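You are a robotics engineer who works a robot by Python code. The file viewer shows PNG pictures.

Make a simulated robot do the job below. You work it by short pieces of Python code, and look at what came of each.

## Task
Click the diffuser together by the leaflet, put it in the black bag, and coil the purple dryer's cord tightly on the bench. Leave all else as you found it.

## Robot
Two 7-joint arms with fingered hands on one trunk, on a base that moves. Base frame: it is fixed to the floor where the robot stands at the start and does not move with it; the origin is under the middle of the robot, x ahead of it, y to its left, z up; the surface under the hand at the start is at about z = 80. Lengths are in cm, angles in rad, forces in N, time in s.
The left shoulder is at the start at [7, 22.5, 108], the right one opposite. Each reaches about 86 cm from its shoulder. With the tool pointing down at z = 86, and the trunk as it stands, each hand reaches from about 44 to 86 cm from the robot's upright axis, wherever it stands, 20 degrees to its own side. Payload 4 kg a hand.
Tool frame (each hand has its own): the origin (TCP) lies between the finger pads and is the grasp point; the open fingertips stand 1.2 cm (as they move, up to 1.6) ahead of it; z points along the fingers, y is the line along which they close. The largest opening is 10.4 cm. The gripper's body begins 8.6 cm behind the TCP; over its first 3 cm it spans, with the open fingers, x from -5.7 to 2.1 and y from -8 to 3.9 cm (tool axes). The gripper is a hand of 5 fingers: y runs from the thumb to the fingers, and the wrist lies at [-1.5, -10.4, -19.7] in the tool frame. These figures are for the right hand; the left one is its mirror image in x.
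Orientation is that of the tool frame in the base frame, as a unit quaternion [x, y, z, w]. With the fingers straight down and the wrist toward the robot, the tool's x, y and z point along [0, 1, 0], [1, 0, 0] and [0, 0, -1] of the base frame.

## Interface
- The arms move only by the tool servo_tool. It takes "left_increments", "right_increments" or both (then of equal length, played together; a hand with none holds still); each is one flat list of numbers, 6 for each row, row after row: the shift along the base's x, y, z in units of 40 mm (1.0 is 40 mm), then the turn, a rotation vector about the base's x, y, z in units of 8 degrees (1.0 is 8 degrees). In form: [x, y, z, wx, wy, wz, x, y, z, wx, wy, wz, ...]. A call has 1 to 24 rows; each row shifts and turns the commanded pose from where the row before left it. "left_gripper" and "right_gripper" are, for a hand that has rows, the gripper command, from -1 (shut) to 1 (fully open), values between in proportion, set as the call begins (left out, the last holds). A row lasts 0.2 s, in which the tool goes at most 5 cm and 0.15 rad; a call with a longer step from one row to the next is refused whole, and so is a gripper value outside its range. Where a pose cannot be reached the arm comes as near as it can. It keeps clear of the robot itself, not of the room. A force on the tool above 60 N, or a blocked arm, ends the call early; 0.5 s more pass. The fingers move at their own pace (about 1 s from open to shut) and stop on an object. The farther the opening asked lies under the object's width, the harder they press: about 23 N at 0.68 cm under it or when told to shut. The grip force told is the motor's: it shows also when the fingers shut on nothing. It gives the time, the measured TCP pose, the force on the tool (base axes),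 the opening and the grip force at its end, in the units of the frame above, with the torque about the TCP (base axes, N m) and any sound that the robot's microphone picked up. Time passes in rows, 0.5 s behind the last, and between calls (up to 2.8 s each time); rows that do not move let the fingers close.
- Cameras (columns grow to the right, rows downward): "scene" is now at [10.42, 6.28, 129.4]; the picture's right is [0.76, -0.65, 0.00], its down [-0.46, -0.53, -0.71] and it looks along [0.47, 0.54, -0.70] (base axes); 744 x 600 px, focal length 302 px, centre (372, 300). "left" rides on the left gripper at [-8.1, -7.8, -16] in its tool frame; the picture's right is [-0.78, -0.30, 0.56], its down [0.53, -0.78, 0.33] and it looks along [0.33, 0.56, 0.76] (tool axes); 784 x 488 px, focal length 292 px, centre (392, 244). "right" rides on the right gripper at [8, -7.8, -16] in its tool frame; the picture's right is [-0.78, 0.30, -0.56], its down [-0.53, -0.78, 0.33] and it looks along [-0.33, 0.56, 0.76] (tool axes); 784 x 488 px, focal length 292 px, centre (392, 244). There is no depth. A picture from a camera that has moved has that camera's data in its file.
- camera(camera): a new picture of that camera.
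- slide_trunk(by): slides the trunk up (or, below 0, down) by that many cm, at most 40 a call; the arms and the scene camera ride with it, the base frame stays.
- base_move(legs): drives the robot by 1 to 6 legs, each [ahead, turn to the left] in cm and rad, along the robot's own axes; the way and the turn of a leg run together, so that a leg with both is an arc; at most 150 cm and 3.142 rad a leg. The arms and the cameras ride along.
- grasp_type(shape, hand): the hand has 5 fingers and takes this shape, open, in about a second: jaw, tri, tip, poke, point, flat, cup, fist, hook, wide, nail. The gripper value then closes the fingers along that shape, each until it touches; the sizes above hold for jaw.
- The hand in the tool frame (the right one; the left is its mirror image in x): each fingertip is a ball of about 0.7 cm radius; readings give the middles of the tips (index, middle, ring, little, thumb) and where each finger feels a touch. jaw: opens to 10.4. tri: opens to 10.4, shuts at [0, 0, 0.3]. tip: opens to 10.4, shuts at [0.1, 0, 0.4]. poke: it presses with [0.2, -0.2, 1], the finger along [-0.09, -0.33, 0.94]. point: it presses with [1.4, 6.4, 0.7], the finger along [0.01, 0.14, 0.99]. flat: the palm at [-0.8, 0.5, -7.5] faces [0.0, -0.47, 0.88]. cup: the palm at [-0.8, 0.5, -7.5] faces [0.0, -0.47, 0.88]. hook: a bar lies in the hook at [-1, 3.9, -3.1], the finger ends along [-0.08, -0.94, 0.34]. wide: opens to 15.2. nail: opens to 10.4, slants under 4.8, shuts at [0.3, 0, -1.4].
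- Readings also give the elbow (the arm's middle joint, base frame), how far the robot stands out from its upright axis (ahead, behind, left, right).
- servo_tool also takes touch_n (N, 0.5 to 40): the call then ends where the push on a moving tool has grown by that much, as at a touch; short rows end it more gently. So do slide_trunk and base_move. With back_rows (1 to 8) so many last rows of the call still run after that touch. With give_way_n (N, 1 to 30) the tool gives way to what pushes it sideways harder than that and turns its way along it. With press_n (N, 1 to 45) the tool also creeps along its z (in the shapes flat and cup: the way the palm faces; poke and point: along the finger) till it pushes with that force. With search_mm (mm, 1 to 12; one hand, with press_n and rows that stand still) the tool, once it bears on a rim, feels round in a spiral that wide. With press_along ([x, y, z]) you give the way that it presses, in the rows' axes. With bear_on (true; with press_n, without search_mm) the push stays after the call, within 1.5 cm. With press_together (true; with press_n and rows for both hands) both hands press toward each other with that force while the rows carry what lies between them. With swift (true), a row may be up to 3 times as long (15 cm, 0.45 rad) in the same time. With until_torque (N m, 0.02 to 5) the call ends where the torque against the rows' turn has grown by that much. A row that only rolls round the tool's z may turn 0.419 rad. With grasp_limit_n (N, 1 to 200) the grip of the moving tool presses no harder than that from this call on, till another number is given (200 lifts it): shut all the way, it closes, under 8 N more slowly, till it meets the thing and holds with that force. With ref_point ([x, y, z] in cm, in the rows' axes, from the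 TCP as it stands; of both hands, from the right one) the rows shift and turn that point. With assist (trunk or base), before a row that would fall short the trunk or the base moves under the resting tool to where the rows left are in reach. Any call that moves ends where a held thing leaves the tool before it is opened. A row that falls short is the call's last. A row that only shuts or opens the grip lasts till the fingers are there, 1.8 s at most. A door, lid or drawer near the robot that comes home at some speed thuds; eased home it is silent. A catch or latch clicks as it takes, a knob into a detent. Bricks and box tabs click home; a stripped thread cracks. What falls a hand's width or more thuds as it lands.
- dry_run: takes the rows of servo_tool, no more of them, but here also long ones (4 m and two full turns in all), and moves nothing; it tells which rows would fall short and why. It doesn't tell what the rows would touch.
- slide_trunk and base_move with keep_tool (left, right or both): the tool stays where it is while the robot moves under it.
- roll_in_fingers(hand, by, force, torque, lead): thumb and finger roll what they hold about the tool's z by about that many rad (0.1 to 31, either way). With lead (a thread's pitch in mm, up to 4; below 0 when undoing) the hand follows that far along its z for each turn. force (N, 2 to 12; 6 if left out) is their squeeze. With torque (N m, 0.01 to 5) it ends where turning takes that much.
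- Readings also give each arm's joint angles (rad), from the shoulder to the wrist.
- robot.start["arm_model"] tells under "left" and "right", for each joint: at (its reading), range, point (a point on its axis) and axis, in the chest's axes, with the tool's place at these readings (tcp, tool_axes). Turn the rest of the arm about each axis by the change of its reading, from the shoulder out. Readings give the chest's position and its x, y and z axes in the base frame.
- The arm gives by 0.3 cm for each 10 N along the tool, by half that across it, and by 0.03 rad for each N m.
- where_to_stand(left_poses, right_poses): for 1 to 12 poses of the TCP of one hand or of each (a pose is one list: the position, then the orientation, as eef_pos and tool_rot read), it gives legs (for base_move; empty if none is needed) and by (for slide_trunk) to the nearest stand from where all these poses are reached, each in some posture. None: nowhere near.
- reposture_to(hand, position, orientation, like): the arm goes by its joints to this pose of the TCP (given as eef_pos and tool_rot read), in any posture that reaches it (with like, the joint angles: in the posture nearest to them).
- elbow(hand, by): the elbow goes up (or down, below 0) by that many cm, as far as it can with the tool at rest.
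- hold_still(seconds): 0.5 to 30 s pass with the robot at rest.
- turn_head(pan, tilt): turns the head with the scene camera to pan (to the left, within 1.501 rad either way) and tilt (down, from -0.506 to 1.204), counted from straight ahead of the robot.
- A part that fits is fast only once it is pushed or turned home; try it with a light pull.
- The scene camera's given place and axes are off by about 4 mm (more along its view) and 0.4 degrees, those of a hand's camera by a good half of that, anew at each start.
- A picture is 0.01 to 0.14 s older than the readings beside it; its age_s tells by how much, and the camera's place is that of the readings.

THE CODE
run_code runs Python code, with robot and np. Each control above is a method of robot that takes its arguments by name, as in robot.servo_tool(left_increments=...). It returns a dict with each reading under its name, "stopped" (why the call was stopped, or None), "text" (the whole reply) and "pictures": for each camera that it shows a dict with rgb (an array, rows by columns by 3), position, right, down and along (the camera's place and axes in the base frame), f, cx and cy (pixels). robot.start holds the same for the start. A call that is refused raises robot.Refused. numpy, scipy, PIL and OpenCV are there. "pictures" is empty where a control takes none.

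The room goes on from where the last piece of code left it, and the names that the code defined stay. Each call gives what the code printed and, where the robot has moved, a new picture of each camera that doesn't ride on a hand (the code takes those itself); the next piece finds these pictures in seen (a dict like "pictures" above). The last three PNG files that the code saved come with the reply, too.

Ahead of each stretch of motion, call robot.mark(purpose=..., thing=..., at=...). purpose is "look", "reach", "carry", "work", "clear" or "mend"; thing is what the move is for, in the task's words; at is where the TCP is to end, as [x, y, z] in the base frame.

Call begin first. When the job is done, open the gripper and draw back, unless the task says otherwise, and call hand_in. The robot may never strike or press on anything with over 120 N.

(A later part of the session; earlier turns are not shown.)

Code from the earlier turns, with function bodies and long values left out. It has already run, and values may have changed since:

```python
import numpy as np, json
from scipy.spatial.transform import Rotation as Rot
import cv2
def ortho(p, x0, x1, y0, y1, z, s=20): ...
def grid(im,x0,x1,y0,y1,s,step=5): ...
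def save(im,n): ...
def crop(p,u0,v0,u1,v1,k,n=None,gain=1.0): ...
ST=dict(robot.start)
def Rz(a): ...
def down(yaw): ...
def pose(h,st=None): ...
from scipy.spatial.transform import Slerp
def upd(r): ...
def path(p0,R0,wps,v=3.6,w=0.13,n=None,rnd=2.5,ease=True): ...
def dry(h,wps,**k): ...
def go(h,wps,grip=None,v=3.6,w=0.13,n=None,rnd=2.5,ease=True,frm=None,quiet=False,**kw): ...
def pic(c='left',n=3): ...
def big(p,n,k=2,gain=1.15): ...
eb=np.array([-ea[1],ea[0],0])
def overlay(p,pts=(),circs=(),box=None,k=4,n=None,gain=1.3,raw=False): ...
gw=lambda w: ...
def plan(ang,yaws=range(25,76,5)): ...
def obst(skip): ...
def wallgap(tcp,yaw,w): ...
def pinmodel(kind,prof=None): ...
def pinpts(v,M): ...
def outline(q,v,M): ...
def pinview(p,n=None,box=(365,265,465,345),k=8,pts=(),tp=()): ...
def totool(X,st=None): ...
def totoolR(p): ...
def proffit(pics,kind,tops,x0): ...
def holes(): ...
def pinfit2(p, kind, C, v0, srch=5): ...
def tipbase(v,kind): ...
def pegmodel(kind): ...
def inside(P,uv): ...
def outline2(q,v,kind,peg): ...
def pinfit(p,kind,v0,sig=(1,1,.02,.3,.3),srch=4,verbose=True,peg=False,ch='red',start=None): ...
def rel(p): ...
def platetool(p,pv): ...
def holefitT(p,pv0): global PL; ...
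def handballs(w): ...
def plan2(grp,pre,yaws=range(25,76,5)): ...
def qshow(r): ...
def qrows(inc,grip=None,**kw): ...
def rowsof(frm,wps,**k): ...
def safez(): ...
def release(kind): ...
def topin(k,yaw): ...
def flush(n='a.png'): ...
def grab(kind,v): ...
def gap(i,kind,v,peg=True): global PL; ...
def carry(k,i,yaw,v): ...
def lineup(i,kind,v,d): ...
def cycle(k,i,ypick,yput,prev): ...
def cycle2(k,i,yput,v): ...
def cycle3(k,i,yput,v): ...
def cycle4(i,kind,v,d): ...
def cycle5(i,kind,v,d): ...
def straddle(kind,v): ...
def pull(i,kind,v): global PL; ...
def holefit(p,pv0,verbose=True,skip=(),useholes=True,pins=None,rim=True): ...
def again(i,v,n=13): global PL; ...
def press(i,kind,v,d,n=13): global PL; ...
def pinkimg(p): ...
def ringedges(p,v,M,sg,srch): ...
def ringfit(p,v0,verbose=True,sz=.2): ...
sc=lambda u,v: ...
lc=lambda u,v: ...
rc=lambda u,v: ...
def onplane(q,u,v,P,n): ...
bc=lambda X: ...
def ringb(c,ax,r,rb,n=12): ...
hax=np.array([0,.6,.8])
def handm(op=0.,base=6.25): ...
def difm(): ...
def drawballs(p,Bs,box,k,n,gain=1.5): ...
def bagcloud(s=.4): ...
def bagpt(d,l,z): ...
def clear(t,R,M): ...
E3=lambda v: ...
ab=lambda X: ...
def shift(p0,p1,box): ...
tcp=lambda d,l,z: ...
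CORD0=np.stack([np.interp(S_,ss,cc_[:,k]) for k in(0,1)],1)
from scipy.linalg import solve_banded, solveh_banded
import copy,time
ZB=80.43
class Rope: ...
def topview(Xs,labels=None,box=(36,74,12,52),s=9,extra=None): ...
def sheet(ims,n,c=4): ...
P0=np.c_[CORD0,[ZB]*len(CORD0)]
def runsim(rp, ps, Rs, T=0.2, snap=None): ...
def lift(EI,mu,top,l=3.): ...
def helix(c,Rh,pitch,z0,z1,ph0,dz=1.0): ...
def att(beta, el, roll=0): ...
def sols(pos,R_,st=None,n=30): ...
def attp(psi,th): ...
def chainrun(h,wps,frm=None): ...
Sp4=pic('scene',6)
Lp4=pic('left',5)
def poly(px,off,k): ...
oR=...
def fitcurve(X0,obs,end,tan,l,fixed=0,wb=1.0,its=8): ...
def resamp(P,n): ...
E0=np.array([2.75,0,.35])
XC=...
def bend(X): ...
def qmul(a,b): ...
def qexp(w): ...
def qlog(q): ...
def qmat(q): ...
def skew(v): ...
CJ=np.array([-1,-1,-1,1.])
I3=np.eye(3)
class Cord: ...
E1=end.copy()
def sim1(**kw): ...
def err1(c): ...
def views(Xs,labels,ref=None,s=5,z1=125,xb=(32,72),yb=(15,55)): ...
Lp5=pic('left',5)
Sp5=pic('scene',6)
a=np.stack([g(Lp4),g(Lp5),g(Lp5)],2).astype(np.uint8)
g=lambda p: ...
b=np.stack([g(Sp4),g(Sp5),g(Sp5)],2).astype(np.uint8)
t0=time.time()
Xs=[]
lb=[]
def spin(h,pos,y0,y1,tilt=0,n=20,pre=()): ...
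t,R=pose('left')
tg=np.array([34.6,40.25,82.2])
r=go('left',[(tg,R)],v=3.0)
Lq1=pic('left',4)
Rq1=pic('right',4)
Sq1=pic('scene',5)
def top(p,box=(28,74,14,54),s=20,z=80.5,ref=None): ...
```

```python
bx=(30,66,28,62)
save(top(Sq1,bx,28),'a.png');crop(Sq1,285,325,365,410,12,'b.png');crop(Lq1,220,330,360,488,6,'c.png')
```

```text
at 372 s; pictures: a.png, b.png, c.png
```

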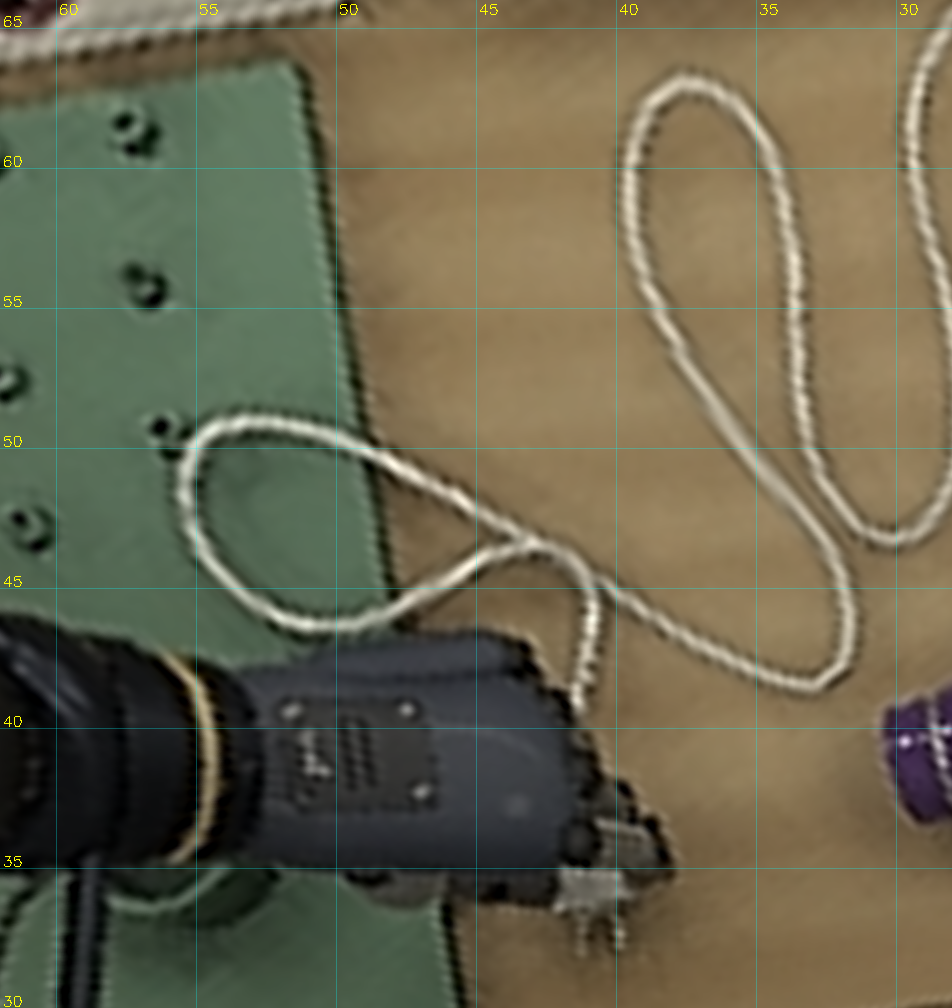

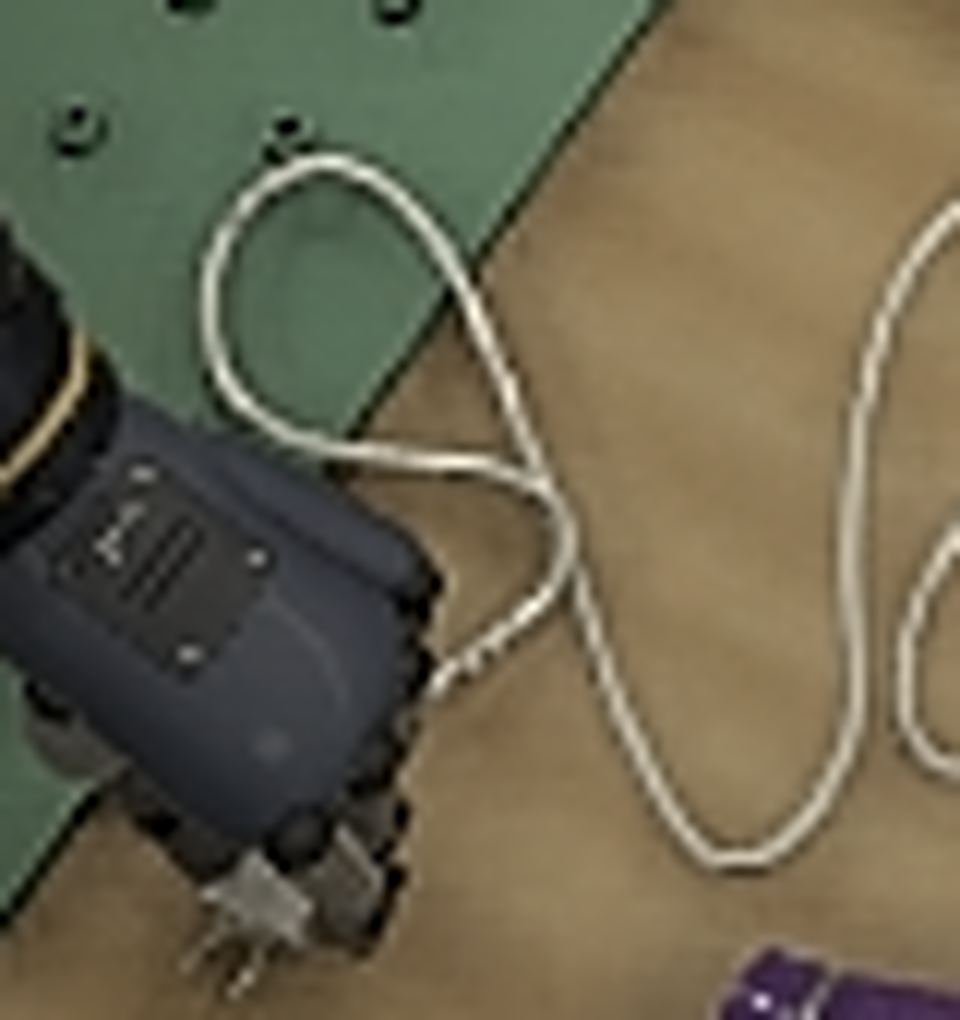

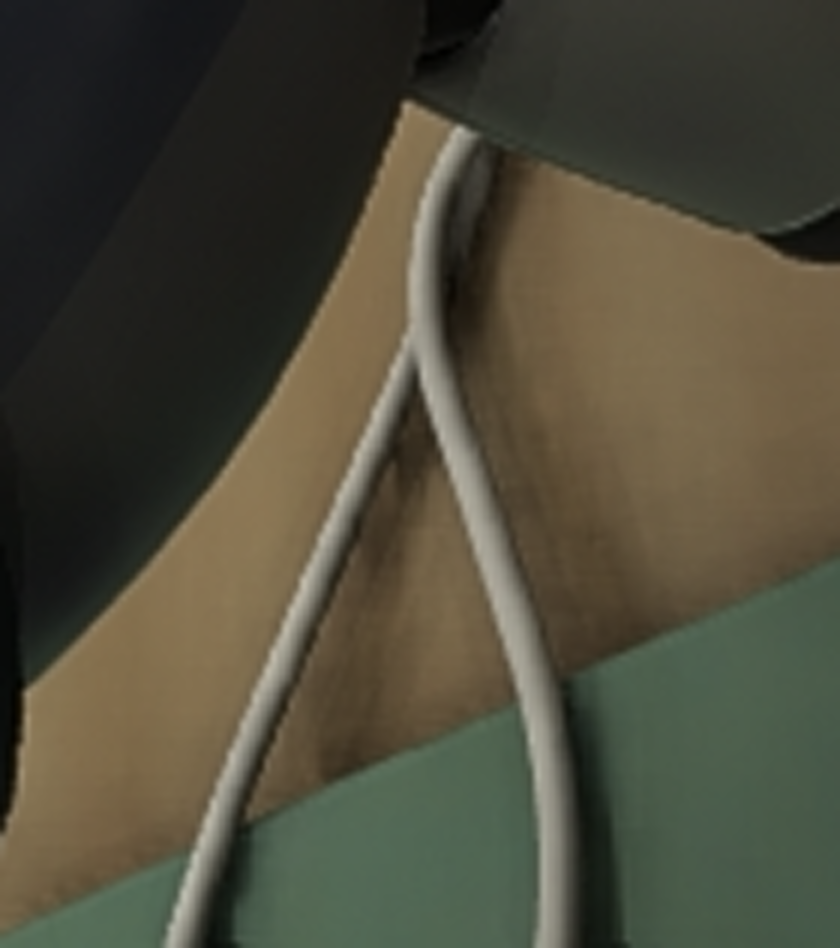

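```python
qS,qL,qR=rel(Sq1),rel(Lq1),rel(Rq1)
oA=poly([(955,205),(880,320),(855,480),(853,620),(855,740),(805,825),(740,860),(690,835),(630,730),(580,590),(530,440),(470,295),(410,205),(330,160)],(285,325),12)
oB=poly([(330,160),(250,200),(210,290),(230,390),(310,445),(420,460),(510,472),(560,515),(565,570),(510,630),(440,685)],(285,325),12)
oC=poly([(412,340),(350,495),(285,660),(225,810),(180,945)],(220,330),6);oD=poly([(465,128),(435,190),(425,300),(455,425),(510,580),(548,720),(560,850),(558,945)],(220,330),6)
t,R=pose('left');E2=t+R.apply(E0);tan2=R.apply([-1,0,0])
fx=lambda u,v,z:(66-v/28,62-u/28,z)
ini=np.vstack([XC[:42],[fx(815,685,80.6),fx(700,650,80.6),fx(540,548,80.7),fx(380,460,81.2),fx(250,425,81.6),fx(190,475,81.8),fx(215,565,81.5),fx(320,628,81.2),fx(430,590,81.2),fx(530,548,81.2),fx(595,600,81.4),fx(578,705,81.7),E2]])
X0=resamp(ini,69);print(np.linalg.norm(np.diff(X0,axis=0),axis=1).sum())
XD=fitcurve(X0,[(qS,oA,(55,112)),(qS,oB,(104,137)),(qL,oC,(90,107)),(qL,oD,(112,132)),(qR,oR[:430][::-1][:300],(20,86))][:4],E2,tan2,137.07/68,fixed=42,wb=1.0)
print(np.c_[np.arange(69)*137.07/68,XD,bend(XD)][40:].round(1))
save(np.hstack([overlay(qS,pts=XD,box=(285,325,385,410),k=8,raw=True),overlay(qL,pts=XD,box=(220,318,360,488),k=4,raw=True)]),'a.png')
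```

```text
135.262628578961
[[ 80.6  45.9  31.9  81.   22.5]
 [ 82.6  43.9  31.4  81.   35.2]
 [ 84.7  42.1  32.1  80.7  57.5]
 [ 86.7  41.7  34.   80.5  33.1]
 [ 88.7  42.4  35.9  80.5   9.3]
 [ 90.7  43.4  37.7  80.5   1.3]
 [ 92.7  44.4  39.4  80.6   0.5]
 [ 94.7  45.5  41.1  80.6   1. ]
 [ 96.8  46.6  42.8  80.7   1.9]
 [ 98.8  47.6  44.5  80.8   3.9]
 [100.8  48.6  46.3  81.1   3.7]
 [102.8  49.4  48.1  81.4   4.5]
 [104.8  50.2  49.9  81.7  12.8]
 [106.8  50.6  51.9  81.7  21.7]
 [108.8  50.2  53.9  81.5  44.9]
 [110.9  48.6  55.   81.2  43.6]
 [112.9  46.6  54.7  81.   28.9]
 [114.9  45.   53.5  81.2  17.5]
 [116.9  43.8  51.9  81.6  21.2]
 [118.9  43.2  50.   81.8  28.8]
 [120.9  43.6  48.1  81.5  21.5]
 [123.   44.6  46.3  81.2   3.6]
 [125.   45.7  44.6  81.   20.1]
 [127.   46.3  42.7  81.1  43.4]
 [129.   45.3  40.9  81.2  46.5]
 [131.   43.3  40.4  81.4  24.3]
 [133.   41.3  40.7  81.6   6.5]
 [135.1  39.3  40.9  81.8  11.5]
 [137.1  37.3  40.6  81.8   0. ]]
at 372 s; pictures: a.png
```

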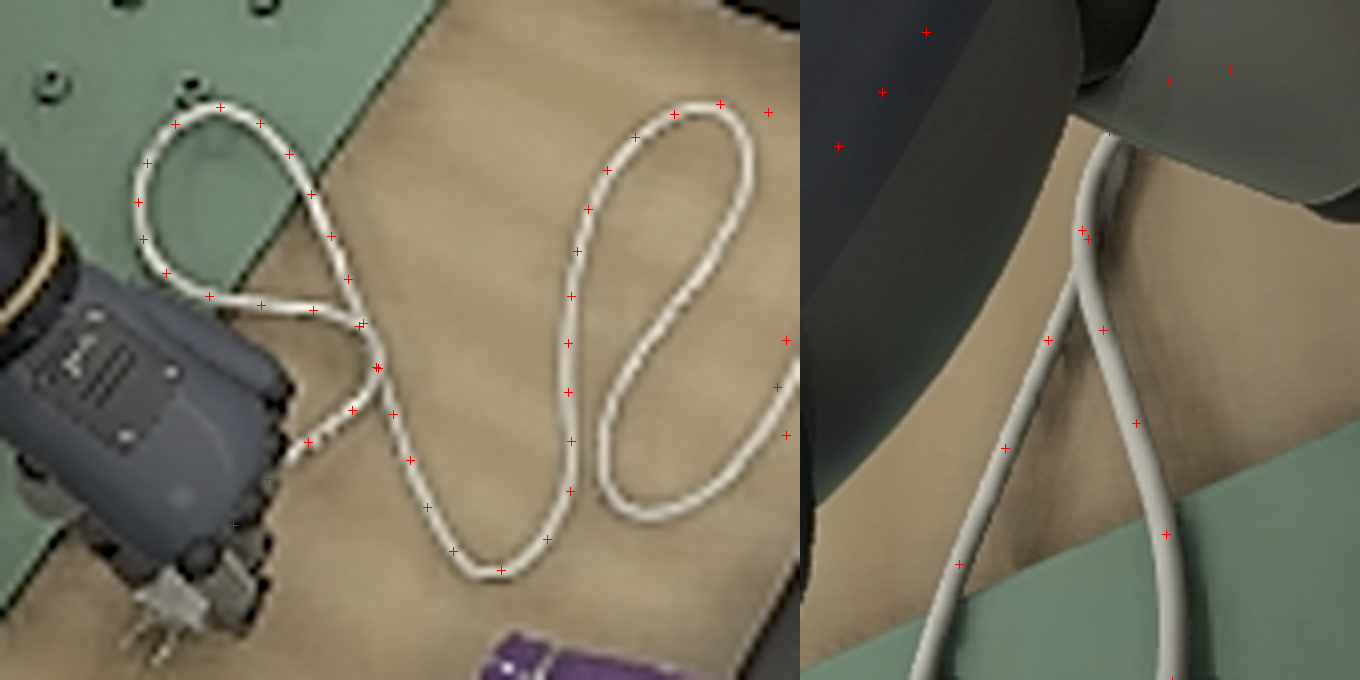

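```python
XD[:33]=XC[:33]
from scipy.linalg import cho_factor,cho_solve
def floorz(x): return ZB+.75*np.clip((x[:,0]*eb[0]+x[:,1]*eb[1]-39.0)/1.0,0,1)
class Cord2(Cord):
    selfc=False;obs=None;muf=.7;mus=.3;ca={}
    def contacts(s,x,x0):
        # list of (node idx[4], weights[4], normal, gap, obstacle displacement, mu)
        out=[];n=s.n
        if s.obs is not None:
            O,dO=s.obs;a=x[1:-1];d=x[2:]-a
            u=np.clip(((O[None,:,:3]-a[:,None])*d[:,None]).sum(2)/(d*d).sum(1)[:,None],0,1);v=a[:,None]+u[...,None]*d[:,None]-O[None,:,:3];ds=np.sqrt((v*v).sum(2));gap=ds-O[None,:,3]-.23
            for i,j in zip(*np.nonzero(gap<0.0)):
                if O[j,4] and i>=len(a)-1: continue
                out.append(((i+1,i+2,i+1,i+2),(1-u[i,j],u[i,j],0,0),v[i,j]/ds[i,j],gap[i,j],dO[j],s.muf,('o',i,j)))
        if s.selfc:
            a=x[1:-1];d=x[2:]-a;m=a+d/2;I_,J_=np.nonzero(np.triu(((m[:,None]-m[None])**2).sum(2)<(s.l+.5)**2,2))
            if len(I_):
                r=a[I_]-a[J_];d1,d2=d[I_],d[J_];A=(d1*d1).sum(1);E=(d2*d2).sum(1);b=(d1*d2).sum(1);c=(d1*r).sum(1);f=(d2*r).sum(1)
                u=np.clip((b*f-c*E+.5e-3*A*E)/(A*E-b*b+1e-3*A*E),0,1);w=np.clip((b*u+f)/E,0,1);u=np.clip((b*w-c)/A,0,1);v=r+u[:,None]*d1-w[:,None]*d2;ds=np.sqrt((v*v).sum(1))+1e-9
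                for k in np.nonzero(ds<.46)[0]:
                    i,j=I_[k],J_[k];out.append(((i+1,i+2,j+1,j+2),(1-u[k],u[k],w[k]-1,-w[k]),v[k]/ds[k],ds[k]-.46,np.zeros(3),s.mus,('s',i,j)))
        return out
    def step(s,end=None,qe=None,it=6,pins=()):
        n,l,dt=s.n,s.l,s.dt;x0=s.x;xp=x0+s.v*dt;x=x0.copy();q=s.q.copy();m=s.w/981/dt**2;kf=500.*l;ks=2e4;k00=s.k;cb=s.db/dt/l;KB=1e7;zf=floorz(x0)+getattr(s,'zoff',0);kc=3000.
        if end is not None: q[-1]=qe
        for k_ in range(it):
            Rm=qmat(q);t=Rm[:-1,:,0];c=x[1:]-x[:-1]-l*t;F=ks*c;S=skew(t)*l
            dq=qmul(q[:-1]*CJ,q[1:]);k=qlog(dq);Mp,f=s.mom(k);M=Mp+s.Ep/l*s.g*(k-s.kr)+cb*(k-k00)
            Rh=qmat(qmul(q[:-1],qexp(k/2)));Mw=np.einsum('nij,nj->ni',Rh,M);Kd=s.g*(s.Es*f+s.Ep)/l+cb;Kw=(Rh*Kd[:,None,:])@Rh.transpose(0,2,1)
            g=np.zeros((n,6));D=np.zeros((n,6,6));O=np.zeros((n-1,6,6))
            g[:,:3]=m[:,None]*(x-xp+.05*(x-x0));g[:,2]+=s.w;g[:-1,:3]-=F;g[1:,:3]+=F;g[:-1,3:]+=-l*np.cross(t,F)-Mw;g[1:,3:]+=Mw
            pen=np.maximum(zf-x[:,2],0);g[:,2]-=kf*np.minimum(pen,.1);dd=x[:,:2]-s.anc;kt=s.mu*s.N/np.maximum(np.sqrt((dd*dd).sum(1)),.03);g[:,:2]+=kt[:,None]*dd
            D[:,0,0]=D[:,1,1]=1.05*m+kt;D[:,2,2]=1.05*m+kf*(pen>0);D[:-1,:3,:3]+=ks*I3;D[1:,:3,:3]+=ks*I3
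            P_=I3-t[:,:,None]*t[:,None,:];Ft=(s.F*t).sum(1);Fp=np.sqrt(np.maximum((s.F**2).sum(1)-Ft**2,0))
            D[:-1,3:,3:]+=(ks*l*l+l*(np.maximum(Ft,0)+.3*Fp))[:,None,None]*P_+Kw;D[1:,3:,3:]+=Kw;D[:,3:,3:]+=2.*I3
            D[:-1,3:,:3]+=ks*S;D[:-1,:3,3:]-=ks*S;O[:,:3,:3]=-ks*I3;O[:,:3,3:]=ks*S;O[:,3:,3:]=-Kw
            D[0]+=1e10*np.eye(6)
            if end is not None: D[-1,:3,:3]+=KB*I3;g[-1,:3]+=KB*(x[-1]-end);D[-1,3:,3:]+=1e11*I3
            for j,pp in pins: D[j,:3,:3]+=1e4*I3;g[j,:3]+=1e4*(x[j]-pp)
            cs=s.contacts(x,x0) if (s.selfc or s.obs is not None) else []
            if cs:
                H=np.zeros((n,6,n,6));i=np.arange(n);H[i,:,i,:]=D;H[i[1:],:,i[:-1],:]=O
                idx=np.array([c_[0] for c_ in cs]);w=np.array([c_[1] for c_ in cs]);nn=np.array([c_[2] for c_ in cs]);gap=np.array([c_[3] for c_ in cs]);dO=np.array([c_[4] for c_ in cs]);mu=np.array([c_[5]*s.ca.get(c_[6],0) for c_ in cs])
                rl=np.einsum('cj,cjk->ck',w,(x-x0)[idx])-dO;rl-=(rl*nn).sum(1)[:,None]*nn;ktc=mu/np.maximum(np.sqrt((rl*rl).sum(1)),.02)
                fc=kc*gap[:,None]*nn+ktc[:,None]*rl;NN=nn[:,:,None]*nn[:,None,:];Kc=kc*NN+ktc[:,None,None]*(I3-NN)
                Wm=np.zeros((len(cs),n));np.add.at(Wm,(np.arange(len(cs))[:,None],idx),w);g[:,:3]+=Wm.T@fc
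                H[:,:3,:,:3]+=np.einsum('ci,cab->iabc',Wm,Kc).dot(Wm).transpose(0,1,3,2)
                du=cho_solve(cho_factor(H.reshape(6*n,6*n),lower=True,check_finite=False,overwrite_a=True),-g.ravel(),check_finite=False).reshape(n,6)
            else:
                A=np.zeros(12*6*n);A[s.iD]=D[s.md];A[s.iO]=O.ravel()
                du=solveh_banded(A.reshape(12,-1),-g.ravel(),lower=True,check_finite=False).reshape(n,6)
            s.F=ks*(c+np.diff(du[:,:3],axis=0)+np.einsum('nij,nj->ni',S,du[:-1,3:]))
            du*=min(1,.25/(np.abs(du[:,3:]).max()+1e-9),(.2 if s.selfc else 9)/(np.abs(du[:,:3]).max()+1e-9));x=x+du[:,:3];q=qmul(qexp(du[:,3:]),q)
            x[:,2]=np.where(pen>0,x[:,2],np.maximum(x[:,2],zf-.002))
        s.ca={c_[6]:min(-kc*c_[3],300) for c_ in cs}
        s.q=q/np.sqrt((q*q).sum(1))[:,None];k=qlog(qmul(q[:-1]*CJ,q[1:]));Mp,f=s.mom(k);s.kp=k-Mp/(s.Es/l*s.g);s.k=k
        s.N=.5*s.N+.5*np.minimum(kf*np.maximum(zf-x[:,2],0),60);s.N[x[:,2]>zf+.02]=0
        dd=x[:,:2]-s.anc;r=np.linalg.norm(dd,axis=1);s.anc=x[:,:2]-dd*(np.minimum(1,.03/np.maximum(r,1e-9))*(s.N>0))[:,None]
        s.v=(x-x0)/dt;s.x=x
def sim2(**kw):
    c=Cord2(P0,**kw);e=c.x[-1].copy();R_=Rot.from_quat(c.q[-1]);R1=Rz(180+9.5)
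    ps=[e+(E1-e)*f for f in np.linspace(0,1,27)]+[E1]*4;sl=Slerp([0,1],Rot.concatenate([R_,R1]));Rs=[sl(min(1,i/5)) for i in range(31)]
    c.run(ps,Rs);A=c.curve();ps=[E1+(E2-E1)*f for f in np.linspace(0,1,25)]+[E2]*3;c.dt=.06;c.run(ps,[R1]*28);c.dt=.1
    Bc=c.curve();return c,A,Bc,np.sqrt(((A-XC)**2).sum(1)[30:].mean()),np.sqrt(((Bc-XD)**2).sum(1)[30:].mean())
rng=np.random.default_rng(1);RES=[];t0=time.time()
def samp():
    return dict(l=rng.choice([2.5,3,3.5,4.]),Ep=round(rng.choice([0,30,100,200,400])),r=rng.choice([0,1.]),Es=round(10**rng.uniform(3,4.3)),My=round(10**rng.uniform(2,2.6)),ty=round(10**rng.uniform(-.7,.2),2),gj=.8,mu=round(rng.uniform(.3,1.1),2),box=bool(rng.integers(2)))
while time.time()-t0<100:
    kw=samp()
    try: c,A_,B_,e1,e2=sim2(**kw);RES.append((e1,e2,kw,A_,B_))
    except Exception as e: print(e)
RES.sort(key=lambda a:a[0]+a[1]);print(len(RES))
for a in RES[:15]: print(round(a[0],2),round(a[1],2),{k:float(v) for k,v in a[2].items()})
sheet([im for a in RES[:6] for im in (views([a[3]],[f'{a[0]:.2f}'],XC,s=4.3,yb=(18,62))[0],views([a[4]],[f'{a[1]:.2f}'],XD,s=4.3,yb=(18,62))[0])],'a.png',2)
```

```text
97
1.99 2.55 {'l': 2.5, 'Ep': 200.0, 'r': 1.0, 'Es': 1633.0, 'My': 103.0, 'ty': 0.23, 'gj': 0.8, 'mu': 1.07, 'box': 1.0}
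1.44 3.37 {'l': 2.5, 'Ep': 0.0, 'r': 0.0, 'Es': 4959.0, 'My': 183.0, 'ty': 0.69, 'gj': 0.8, 'mu': 0.7, 'box': 0.0}
1.87 3.0 {'l': 3.0, 'Ep': 400.0, 'r': 1.0, 'Es': 2210.0, 'My': 103.0, 'ty': 0.36, 'gj': 0.8, 'mu': 0.92, 'box': 0.0}
1.63 3.34 {'l': 4.0, 'Ep': 0.0, 'r': 0.0, 'Es': 5379.0, 'My': 171.0, 'ty': 1.03, 'gj': 0.8, 'mu': 0.78, 'box': 0.0}
1.94 3.05 {'l': 3.0, 'Ep': 400.0, 'r': 1.0, 'Es': 5839.0, 'My': 103.0, 'ty': 0.81, 'gj': 0.8, 'mu': 1.04, 'box': 0.0}
2.07 2.98 {'l': 3.5, 'Ep': 200.0, 'r': 1.0, 'Es': 1101.0, 'My': 305.0, 'ty': 1.02, 'gj': 0.8, 'mu': 1.03, 'box': 1.0}
2.0 3.07 {'l': 3.0, 'Ep': 0.0, 'r': 1.0, 'Es': 3955.0, 'My': 109.0, 'ty': 0.75, 'gj': 0.8, 'mu': 0.98, 'box': 1.0}
1.55 3.56 {'l': 3.0, 'Ep': 0.0, 'r': 1.0, 'Es': 4387.0, 'My': 206.0, 'ty': 0.54, 'gj': 0.8, 'mu': 0.73, 'box': 0.0}
1.27 4.0 {'l': 2.5, 'Ep': 200.0, 'r': 1.0, 'Es': 3084.0, 'My': 179.0, 'ty': 0.79, 'gj': 0.8, 'mu': 0.66, 'box': 0.0}
1.49 3.79 {'l': 2.5, 'Ep': 0.0, 'r': 1.0, 'Es': 1323.0, 'My': 229.0, 'ty': 0.34, 'gj': 0.8, 'mu': 0.51, 'box': 0.0}
1.7 3.6 {'l': 3.0, 'Ep': 30.0, 'r': 1.0, 'Es': 1083.0, 'My': 185.0, 'ty': 0.43, 'gj': 0.8, 'mu': 0.68, 'box': 1.0}
1.35 4.05 {'l': 2.5, 'Ep': 0.0, 'r': 0.0, 'Es': 1601.0, 'My': 285.0, 'ty': 0.38, 'gj': 0.8, 'mu': 0.59, 'box': 1.0}
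1.69 3.72 {'l': 2.5, 'Ep': 100.0, 'r': 1.0, 'Es': 12355.0, 'My': 202.0, 'ty': 0.58, 'gj': 0.8, 'mu': 0.9, 'box': 0.0}
2.23 3.2 {'l': 2.5, 'Ep': 200.0, 'r': 1.0, 'Es': 3533.0, 'My': 104.0, 'ty': 0.28, 'gj': 0.8, 'mu': 0.9, 'box': 1.0}
1.4 4.15 {'l': 3.0, 'Ep': 100.0, 'r': 1.0, 'Es': 1540.0, 'My': 371.0, 'ty': 0.38, 'gj': 0.8, 'mu': 0.64, 'box': 1.0}
at 372 s; pictures: a.png
```

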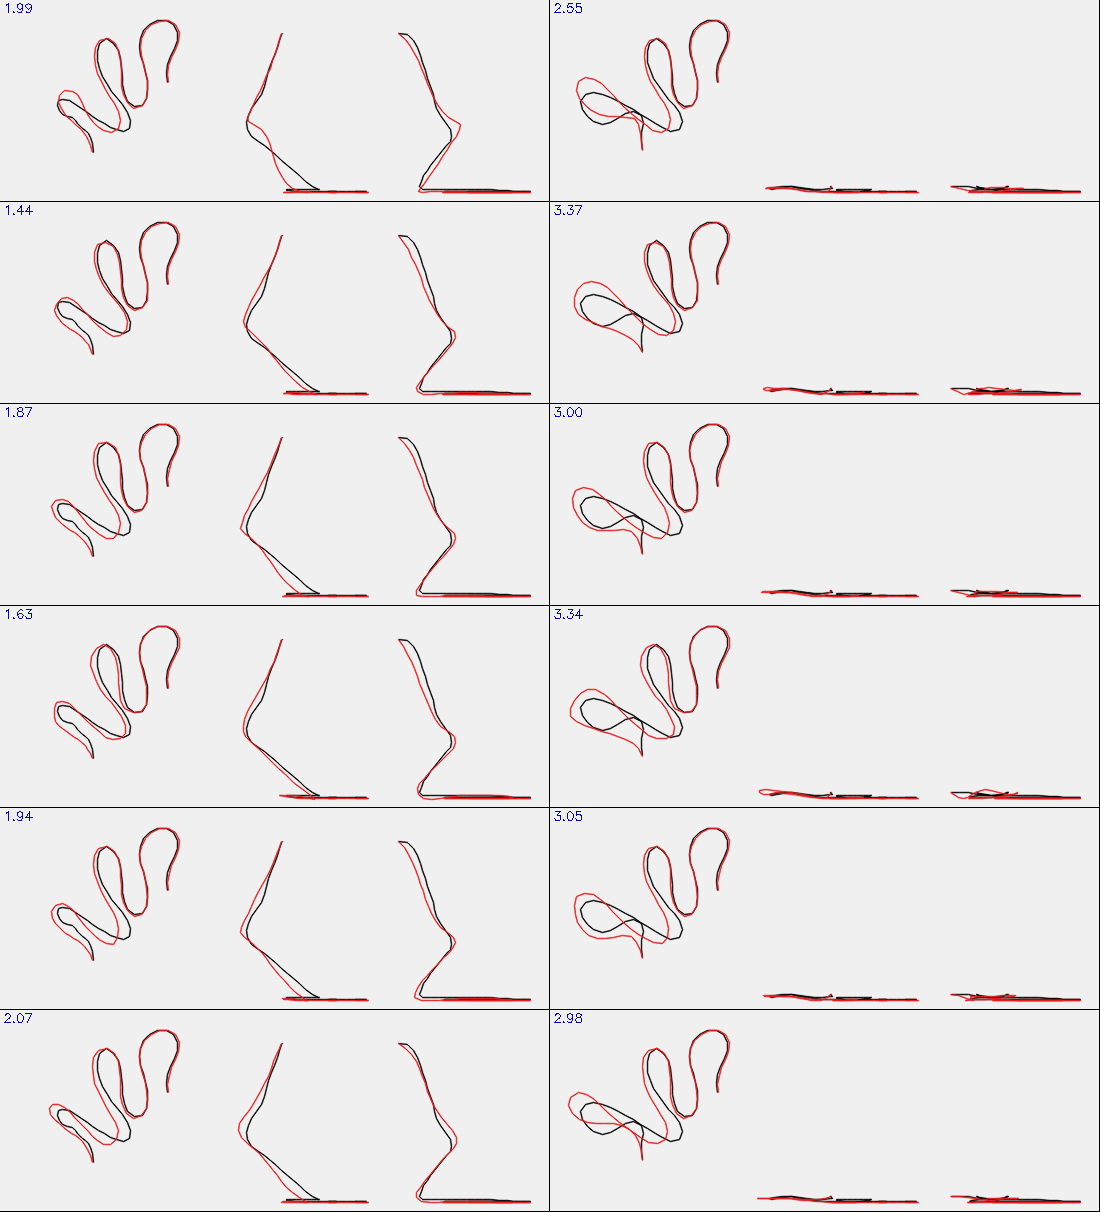

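```python
def fromshape(X,R_end,cls=Cord2,**kw):
    c=cls(P0,**kw);n=c.n-1;Y=resamp(X,n);T=np.diff(Y,axis=0);T/=np.linalg.norm(T,axis=1)[:,None]
    T=np.vstack([qmat(c.q[:1])[0,:,0],T,R_end.apply([1,0,0])]);an=np.unwrap(np.arctan2(T[:,1],T[:,0]));el=np.arcsin(T[:,2])
    c.q=qmul(qexp(np.c_[0*an,0*an,an]),qexp(np.c_[0*an,-el,0*an]));x=np.vstack([Y[0]-T[0]*c.l,Y[0]+np.vstack([[0,0,0],np.cumsum(T[1:-1]*c.l,0)])])
    x[1:]+=(Y[-1]-x[-1])*np.linspace(0,1,n)[:,None];x[:,2]=np.maximum(x[:,2],floorz(x));c.x=x;c.k=qlog(qmul(c.q[:-1]*CJ,c.q[1:]));c.kp=c.k.copy();c.kr=c.k*kw.get('r',0);c.anc=x[:,:2].copy();c.N=np.where(x[:,2]<floorz(x)+.02,c.l,0)
    return c
def sparse_chain(pts,st=.55):
    out=[]
    for a,b in zip(pts[:-1],pts[1:]):
        a=np.array(a);b=np.array(b);n=max(1,int(np.linalg.norm((b-a)[:3])/st));out+=[a+(b-a)*k/n for k in range(n)]
    return np.array(out+[pts[-1]])
FING=np.vstack([sparse_chain([(0,-1.82,.29,.8),(0,-3.1,-1.5,1.15),(-.2,-3.7,-2.8,1.3)],.7),sparse_chain([(-.15,1.81,.37,.7),(0,2.85,-1.3,.92),(-.1,3.2,-2.5,1.)],.7)])
PLUG=np.array([(x,y,.45,.8) for x in(-.5,.5) for y in(-.5,.5)]+[(1.4,0,.45,.65),(2.2,0,.45,.5)])
PRONG=np.array([(x,y,.45,.32) for x in(-1.5,-2.,-2.55) for y in(-.63,.63)])
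Rp=Rot.from_euler('xyz',[180,0,180],degrees=True)   # plug frame in tool frame
E0=np.array([2.75,0,.45])
def coreobs(prongs=True):
    O=np.vstack([FING,PLUG]+([PRONG] if prongs else []));return np.c_[O,np.r_[[0]*len(FING),[1]*(len(O)-len(FING))]]
def handrun(c,ps,Rs,OB,it=5,snap=None):
    out=[];prev=ps[0]+Rs[0].apply(OB[:,:3])
    for i in range(1,len(ps)):
        cur=ps[i]+Rs[i].apply(OB[:,:3]);c.obs=(np.c_[cur,OB[:,3:]],cur-prev);prev=cur
        qe=(Rs[i]*Rp).as_quat();c.step(ps[i]+Rs[i].apply(E0),qe,it)
        if snap and i%snap==0: out.append((c.x[1:].copy(),cur))
    return out
def tops(S,labels,box=(28,74,8,60),s=7):
    ims=[]
    for (X,O),lb in zip(S,labels):
        im=np.full((int((box[1]-box[0])*s),int((box[3]-box[2])*s),3),235,np.uint8);f=lambda P:np.stack([(box[3]-P[:,1])*s,(box[1]-P[:,0])*s],1).round().astype(np.int32)
        cv2.fillPoly(im,[f(np.array([[29.5,45.3],[63.7,51.2],[56.6,93.4],[22,87.4]]))],(190,220,200))
        cv2.fillPoly(im,[f(np.array([[66.9,45.2],[71.1,23.7],[88,26.5],[84,48]]))],(90,90,90))
        for g_ in range(-30,80,10): cv2.polylines(im,[f(np.array([[g_,-90],[g_,90.]])),f(np.array([[0,g_],[90.,g_]]))],False,(210,210,210),1)
        cv2.fillPoly(im,[f(np.array([[42.5,22.8],[51.3,23.7],[52.8,23.1],[51.4,21.6],[42.8,20.2]])),f(np.array([[36,29],[40,29.5],[43,19],[42,16.5],[36.5,16.5]]))],(150,110,190))
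        if O is not None:
            for P in f(O[O[:,2]<82.2]): cv2.circle(im,tuple(map(int,P)),int(.6*s),(160,160,160),-1)
        P=f(X)
        for k in range(len(X)-1):
            hi=max(X[k,2],X[k+1,2])>ZB+2;cv2.line(im,tuple(map(int,P[k])),tuple(map(int,P[k+1])),(230,40,40) if hi else (0,int(170*k/len(X)),int(255-200*k/len(X))),2,cv2.LINE_AA)
        cv2.putText(im,lb,(3,14),0,.42,(0,0,0),1);im[:,-1]=0;im[-1]=0;ims.append(im)
    return ims
print(Rp.apply([1,0,0]),Rp.apply([0,0,1]))
def wind(c,keys,step=5.,snap=180,prongs=True,z=81.55):
    keys=np.array(keys,float);th=np.arange(0,keys[-1,0]+.1,step)
    ps=[np.array([np.interp(a,keys[:,0],keys[:,1]),np.interp(a,keys[:,0],keys[:,2]),z+max(0,.6-a/50)]) for a in th];Rs=[down(-80+a) for a in th]
    return handrun(c,ps,Rs,coreobs(prongs),snap=int(snap/step))
t,R=pose('left');t0=time.time()
c=fromshape(XD,R*Rp,l=3.,Es=5000,My=180,mu=.7,ty=.7,Ep=30);c.selfc=True
S=wind(c,[(0,34.45,40.14),(180,38,39),(360,42,39),(1800,46,37)]);print(time.time()-t0)
sheet(tops(S,[f'{180*(i+1)}' for i in range(len(S))],s=6),'a.png',5)
```

```text
[-1.  0.  0.] [ 0.  0. -1.]
10.29859709739685
at 372 s; pictures: a.png
```

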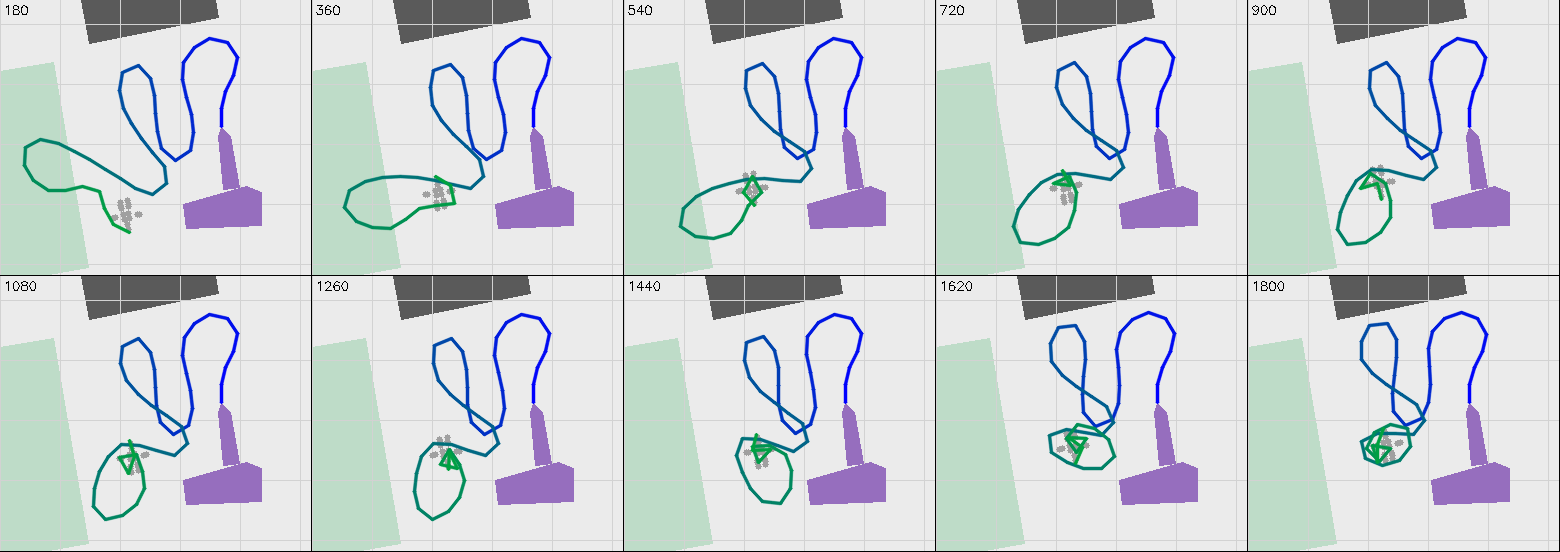

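```python
PAR=[dict(l=3.,Es=5000,My=180,mu=.7,ty=.7,Ep=30),dict(l=3.,Es=4000,My=110,mu=.95,ty=.75,Ep=0,box=True),dict(l=3.,Es=2200,My=230,mu=.55,ty=.4,Ep=50,box=True)]
ROOT=P0[0].copy()
def tension(c): return c.F[-3]@qmat(c.q[-3:-2])[0,:,0]
def straighten(kw,T=300,xy=(45,29)):
    t,R=pose('left');c=fromshape(XD,R*Rp,**kw);e=c.x[-1].copy();R_=Rot.from_quat(c.q[-1]);Ru=Rz(310)*Rot.from_euler('y',-90,degrees=True)
    ps,Rs=path(e,R_,[(np.array([44,38,110.]),None),(np.array([48,34,150.]),Ru),(np.array([*xy,208.]),Ru)],v=2.5,rnd=8);c.run(ps,Rs);e=ps[-1].copy()
    while tension(c)<T and e[2]<225: e[2]+=.25;c.step(e,Ru.as_quat())
    return c,e,Ru
t0=time.time();STR=[straighten(kw) for kw in PAR];print([s_[1] for s_ in STR],time.time()-t0)
def helix2(e,cc,Rh,pitch,z1,ph0,dz=1.2,ramp=12,spin=0):
    z=np.arange(e[2],z1-1e-6,-dz);ph=np.radians(ph0)+2*np.pi*(e[2]-z)/pitch
    P=np.stack([cc[0]+Rh*np.cos(ph),cc[1]+Rh*np.sin(ph),z],1);w=np.clip((e[2]-z)/ramp,0,1)[:,None];P=P*w+(1-w)*np.c_[np.tile(e[:2],(len(z),1)),z]
    return P
S=[];lb=[]
for (c,e,Ru),kw in zip(STR,PAR):
    for Rh,pitch,spin_ in ((0,50,0),(8,55,0),(12,45,0),(8,55,600),(12,45,600)):
        d=copy.deepcopy(c);H=helix2(e,(54,34),Rh,pitch,92,20);d.run(list(H),[Rz(spin_*f)*Ru for f in np.linspace(0,1,len(H))],sub=1,it=6)
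        S.append((d.x[1:],None));lb.append(f'Rh{Rh} p{pitch} spin{spin_}')
print(time.time()-t0);sheet(tops(S,lb,s=5.5,box=(28,78,8,62)),'a.png',5)
```

```text
[array([ 45.  ,  29.  , 216.25]), array([ 45.  ,  29.  , 216.75]), array([ 45.,  29., 216.])] 3.733315944671631
21.147374629974365
at 372 s; pictures: a.png
```

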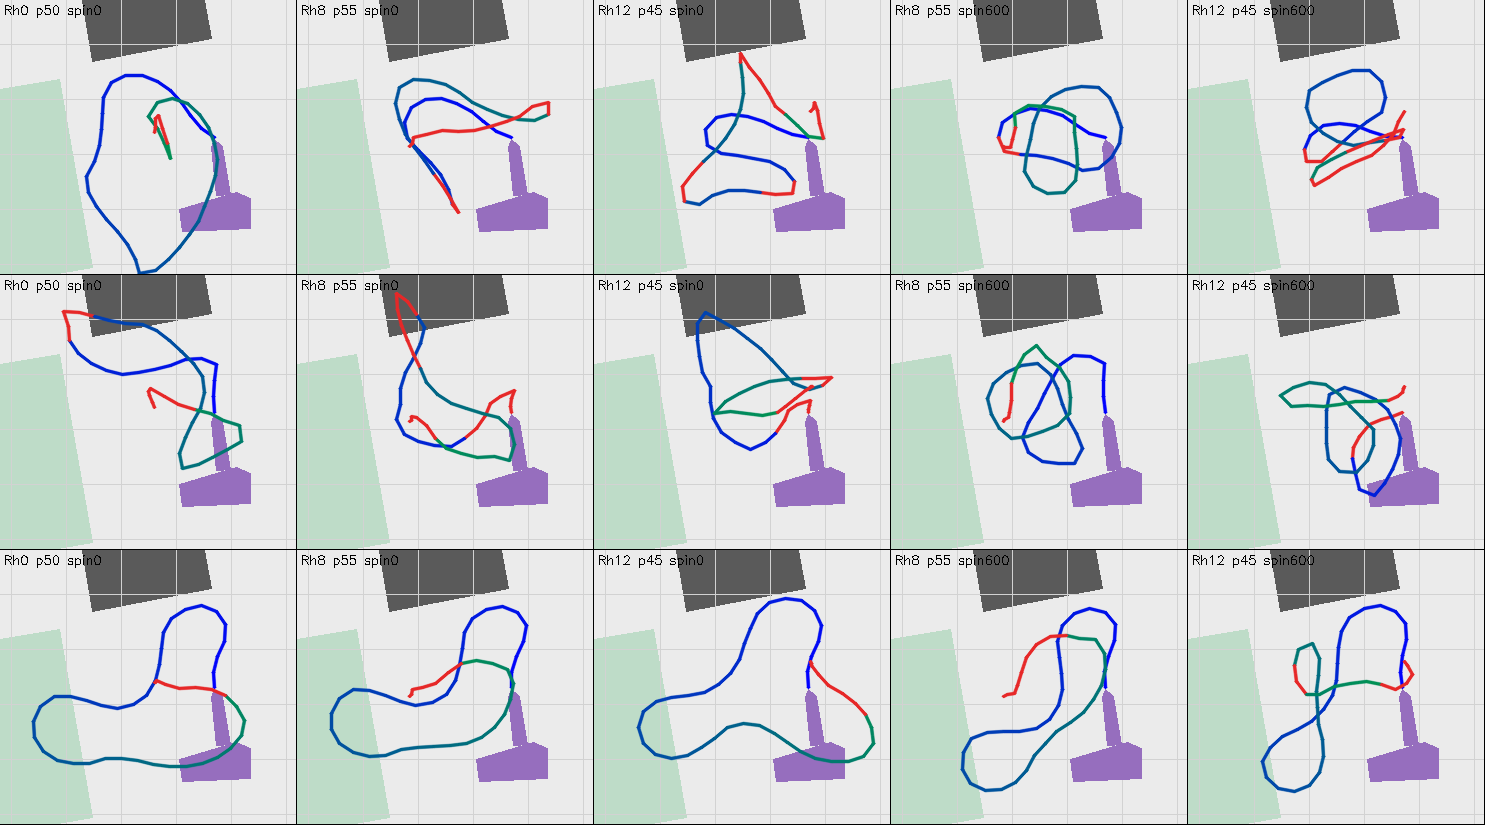

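```python
import re
def spinlim(pos,y0,dirn,step=22,n=21,yaw_now=-80):
    pos=np.array(pos,float);t,R=pose('left')
    w=[((t+pos)/2+[0,0,5],down((yaw_now+y0)/2)),(pos,down(y0))]+[(pos,down(y0+dirn*step*(k+1))) for k in range(n)]
    s=chainrun('left',w).split('\n')[0]
    if s.startswith('every'): return y0+dirn*step*n,'all'
    rows_=[int(x) for x in re.search(r'row ([\d, ]+)\(',s).group(1).replace(' ','').split(',') if x]
    return [y0+dirn*step*(k-2) for k in rows_][:7],re.search(r'\(row \d+: ([^;(]*)',s).group(1)
for az in (0,-25,-45):
    for d in (24,30,36,42):
        pos=[13.5+d*np.cos(np.radians(az)),22.6+d*np.sin(np.radians(az)),81.4]
        print(az,d,np.round(pos[:2]),'CW',spinlim(pos,-80,-1),'CCW',spinlim(pos,-80,1))
```

```text
0 24 [38. 23.] CW ([-300, -322, -344, -366, -388, -410, -432], 'joint 3, 7 at its end ') CCW ([206, 228, 250, 272, 294, 316, 338], "the arm would meet the robot's body")
0 30 [44. 23.] CW ([-278, -300, -322, -344, -366, -388, -410], 'joint 3, 7 at its end ') CCW ([206, 228, 250, 272, 294, 316, 338], "the arm would meet the robot's body")
0 36 [50. 23.] CW ([-212, -234, -256, -278, -300, -322, -344], 'joint 7 at its end ') CCW ([206, 228, 250, 272, 294, 316, 338], 'joint 7 at its end ')
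0 42 [56. 23.] CW ([-124, -146, -168, -190, -212, -234, -256], 'joint 4 at its end ') CCW ([140, 162, 184, 206, 228, 250, 272], 'joint 4 at its end ')
-25 24 [35. 12.] CW ([-300, -322, -344, -366, -388, -410, -432], 'joint 3, 7 at its end ') CCW ([162, 184, 206, 228, 250, 272, 294], "the arm would meet the robot's body")
-25 30 [41. 10.] CW ([-278, -300, -322, -344, -366, -388, -410], 'joint 3, 7 at its end ') CCW ([162, 184, 206, 228, 250, 272, 294], "the arm would meet the robot's body")
-25 36 [46.  7.] CW ([-234, -256, -278, -300, -322, -344, -366], 'joint 7 at its end ') CCW ([96, 140, 162, 184, 206, 228, 250], "the arm would meet the robot's body")
-25 42 [52.  5.] CW ([-146, -168, -190, -212, -234, -256, -278], 'the arm is stretched') CCW ([96, 118, 140, 162, 184, 206, 228], "the arm would meet the robot's body")
-45 24 [30.  6.] CW ([-322, -344, -366, -388, -410, -432, -454], 'joint 3, 7 at its end ') CCW ([140, 162, 184, 206, 228, 250, 272], "the arm would meet the robot's body")
-45 30 [35.  1.] CW ([-300, -322, -344, -366, -388, -410, -432], "the arm would meet the robot's body") CCW ([96, 118, 140, 162, 184, 206, 228], "the arm would meet the robot's body")
-45 36 [39. -3.] CW ([-212, -234, -256, -278, -300, -322, -344], "the arm would meet the robot's body") CCW ([52, 74, 96, 118, 140, 162, 184], "the arm would meet the robot's body")
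-45 42 [43. -7.] CW ([-168, -190, -212, -234, -256, -278, -300], "the arm would meet the robot's body") CCW ([30, 52, 74, 96, 118, 140, 162], "the arm would meet the robot's body")
at 372 s; pictures: scene
```

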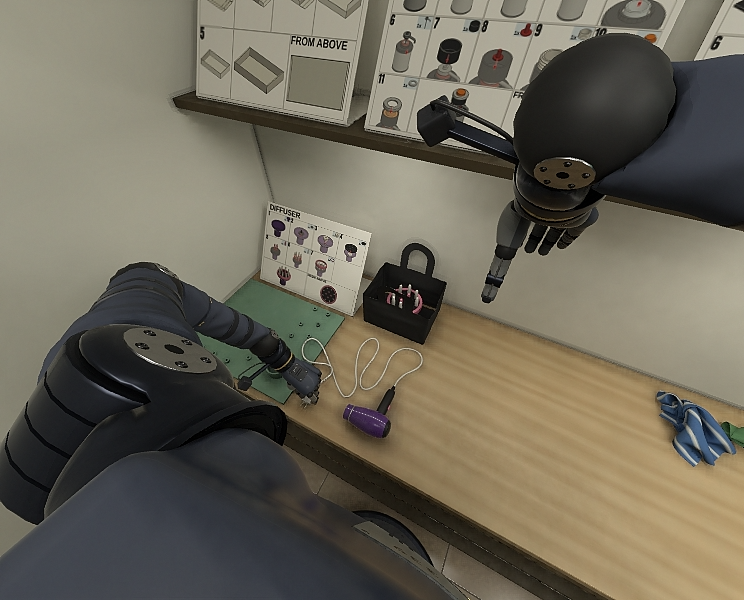

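```python
class Cord3(Cord2):
    def contacts(s,x,x0):
        out=[];a=x[1:-1];d=x[2:]-a;rad=s.rad
        if s.obs is not None:
            O,dO=s.obs
            u=np.clip(((O[None,:,:3]-a[:,None])*d[:,None]).sum(2)/(d*d).sum(1)[:,None],0,1);v=a[:,None]+u[...,None]*d[:,None]-O[None,:,:3];ds=np.sqrt((v*v).sum(2));gap=ds-O[None,:,3]-rad[:,None]
            for i,j in zip(*np.nonzero(gap<0.0)):
                if O[j,4]==2 and i<1: continue
                out.append(((i+1,i+2,i+1,i+2),(1-u[i,j],u[i,j],0,0),v[i,j]/ds[i,j],gap[i,j],dO[j],s.muf if O[j,4]==0 else .4,('o',i,j)))
        if s.selfc:
            m=a+d/2;I_,J_=np.nonzero(np.triu(((m[:,None]-m[None])**2).sum(2)<(s.l+1)**2,2))
            if len(I_):
                r=a[I_]-a[J_];d1,d2=d[I_],d[J_];A=(d1*d1).sum(1);E=(d2*d2).sum(1);b=(d1*d2).sum(1);c=(d1*r).sum(1);f=(d2*r).sum(1)
                u=np.clip((b*f-c*E+.5e-3*A*E)/(A*E-b*b+1e-3*A*E),0,1);w=np.clip((b*u+f)/E,0,1);u=np.clip((b*w-c)/A,0,1);v=r+u[:,None]*d1-w[:,None]*d2;ds=np.sqrt((v*v).sum(1))+1e-9;gp=ds-rad[I_]-rad[J_]
                for k in np.nonzero(gp<0)[0]:
                    i,j=I_[k],J_[k];out.append(((i+1,i+2,j+1,j+2),(1-u[k],u[k],w[k]-1,-w[k]),v[k]/ds[k],gp[k],np.zeros(3),s.mus,('s',i,j)))
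        return out
def mk3(X,tanp,**kw):
    kw=dict(kw);l=kw.pop('l');n=int(round(142.8/l));Y=resamp(np.vstack([X,X[-1]+tanp*5.7]),n+1)
    c=Cord3(np.c_[np.linspace(0,n*3.,5),np.zeros(5),np.zeros(5)],l=3.,**kw);c.l=l=142.8/n
    T=np.diff(Y,axis=0);T/=np.linalg.norm(T,axis=1)[:,None];T[-2:]=tanp;T=np.vstack([[.996,.087,0],T,tanp]);an=np.unwrap(np.arctan2(T[:,1],T[:,0]));el=np.arcsin(T[:,2])
    c.q=qmul(qexp(np.c_[0*an,0*an,an]),qexp(np.c_[0*an,-el,0*an]));x=np.vstack([Y[0]-T[0]*l,Y[0]+np.vstack([[0,0,0],np.cumsum(T[1:-1]*l,0)])])
    x[1:]+=(Y[-1]-x[-1])*np.linspace(0,1,n+1)[:,None];c.zoff=np.zeros(c.n);c.zoff[-3:]=.5;x[:,2]=np.maximum(x[:,2],floorz(x)+c.zoff);c.x=x;c.k=qlog(qmul(c.q[:-1]*CJ,c.q[1:]));c.kp=c.k.copy();c.kr=0*c.k;c.anc=x[:,:2].copy();c.N=np.where(x[:,2]<floorz(x)+.02,l,0)
    c.Es=np.full((c.n-1,1),float(c.Es));c.My=np.full((c.n-1,1),float(c.My));c.Es[-2:]=5e4;c.My[-2:]=1e5;c.w=np.full(c.n,l);c.w[-3:]=(15,25,10);c.rad=np.full(n,.23);c.rad[-2:]=(.7,.65);c.selfc=True;c.muf=.9
    return c
DRY=np.vstack([sparse_chain([(52.2,22.95,80.8,.45),(50.5,22.7,81.4,1.15),(43,21.6,82.4,1.35)],.8),sparse_chain([(39,19.2,83.2,3.),(38.8,23,83.1,2.9),(38,27.5,82.6,2.)],1.5)]);DRY=np.c_[DRY,[2]*len(DRY)]
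def jawobs(h):
    L=[sparse_chain([(0,-h-.05,.25,.78),(0,-h-.15-.18*(6-h),-1.6,1.05),(-.1,-5.6,-4.4,1.35)],.8)]
    for x,dz in((-.55,.33),(1.1,.41),(2.75,.05)): L.append(sparse_chain([(x,h,dz,.7),(x,h+.1+.15*(6-h),dz-1.8,.85),(x,.6*h+1.7,-4.2,.95)],.8)[:7])
    L[0]=L[0][:7];O=np.vstack([np.vstack([a,np.repeat(a[-1:],7-len(a),0)]) for a in L]);return np.c_[O,np.zeros(len(O))]
def carry(c,ps,Rs,snap=None):
    out=[];c.obs=(DRY,np.zeros((len(DRY),3)))
    for i in range(1,len(ps)):
        c.step(ps[i]+Rs[i].apply([2.75-2*c.l,0,.45]),(Rs[i]*Rp).as_quat(),5)
        if snap and i%snap==0: out.append((c.x[1:].copy(),None))
    return out
def jawrun(c,seq,snap=None,it=5):
    out=[];prev=None
    for i,(p_,yaw,h) in enumerate(seq):
        O=jawobs(h);cur=p_+down(yaw).apply(O[:,:3]);prev=cur if prev is None else prev
        c.obs=(np.vstack([np.c_[cur,O[:,3:]],DRY]),np.vstack([cur-prev,np.zeros((len(DRY),3))]));prev=cur;c.step(None,None,it)
        if snap and i and i%snap==0: out.append((c.x[1:].copy(),cur))
    return out
t,R=pose('left');t0=time.time();S=[];lb=[];CAR={}
routes={'low':[((44,40,92),None),((58,30,94),None),((60,8,90),None),((52,-14,86),None),((47,2,81.7),down(-30))][:4]+[((48,-18,81.7),down(-20))],
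 'mid':[((46,38,110),None),((58,24,125),None),((56,0,110),None),((48,-18,90),down(-20)),((48,-18,81.7),down(-20))],
 'high':[((46,36,120),None),((56,20,165),None),((55,-5,150),None),((50,-18,110),down(-20)),((48,-18,81.7),down(-20))]}
for nm,wp in routes.items():
    for j,kw in enumerate(PAR):
        c=mk3(XD,R.apply([-1,0,0]),**kw);c.selfc=False;ps,Rs=path(t,R,wp,v=1.2,w=.1,rnd=6);carry(c,ps,Rs);CAR[nm,j]=c;S.append((c.x[1:].copy(),None));lb.append(f'{nm} {j}')
print(time.time()-t0);sheet(tops(S,lb,s=5.5,box=(30,78,-25,55)),'a.png',3)
```

```text
12.933796167373657
at 372 s; pictures: a.png
```

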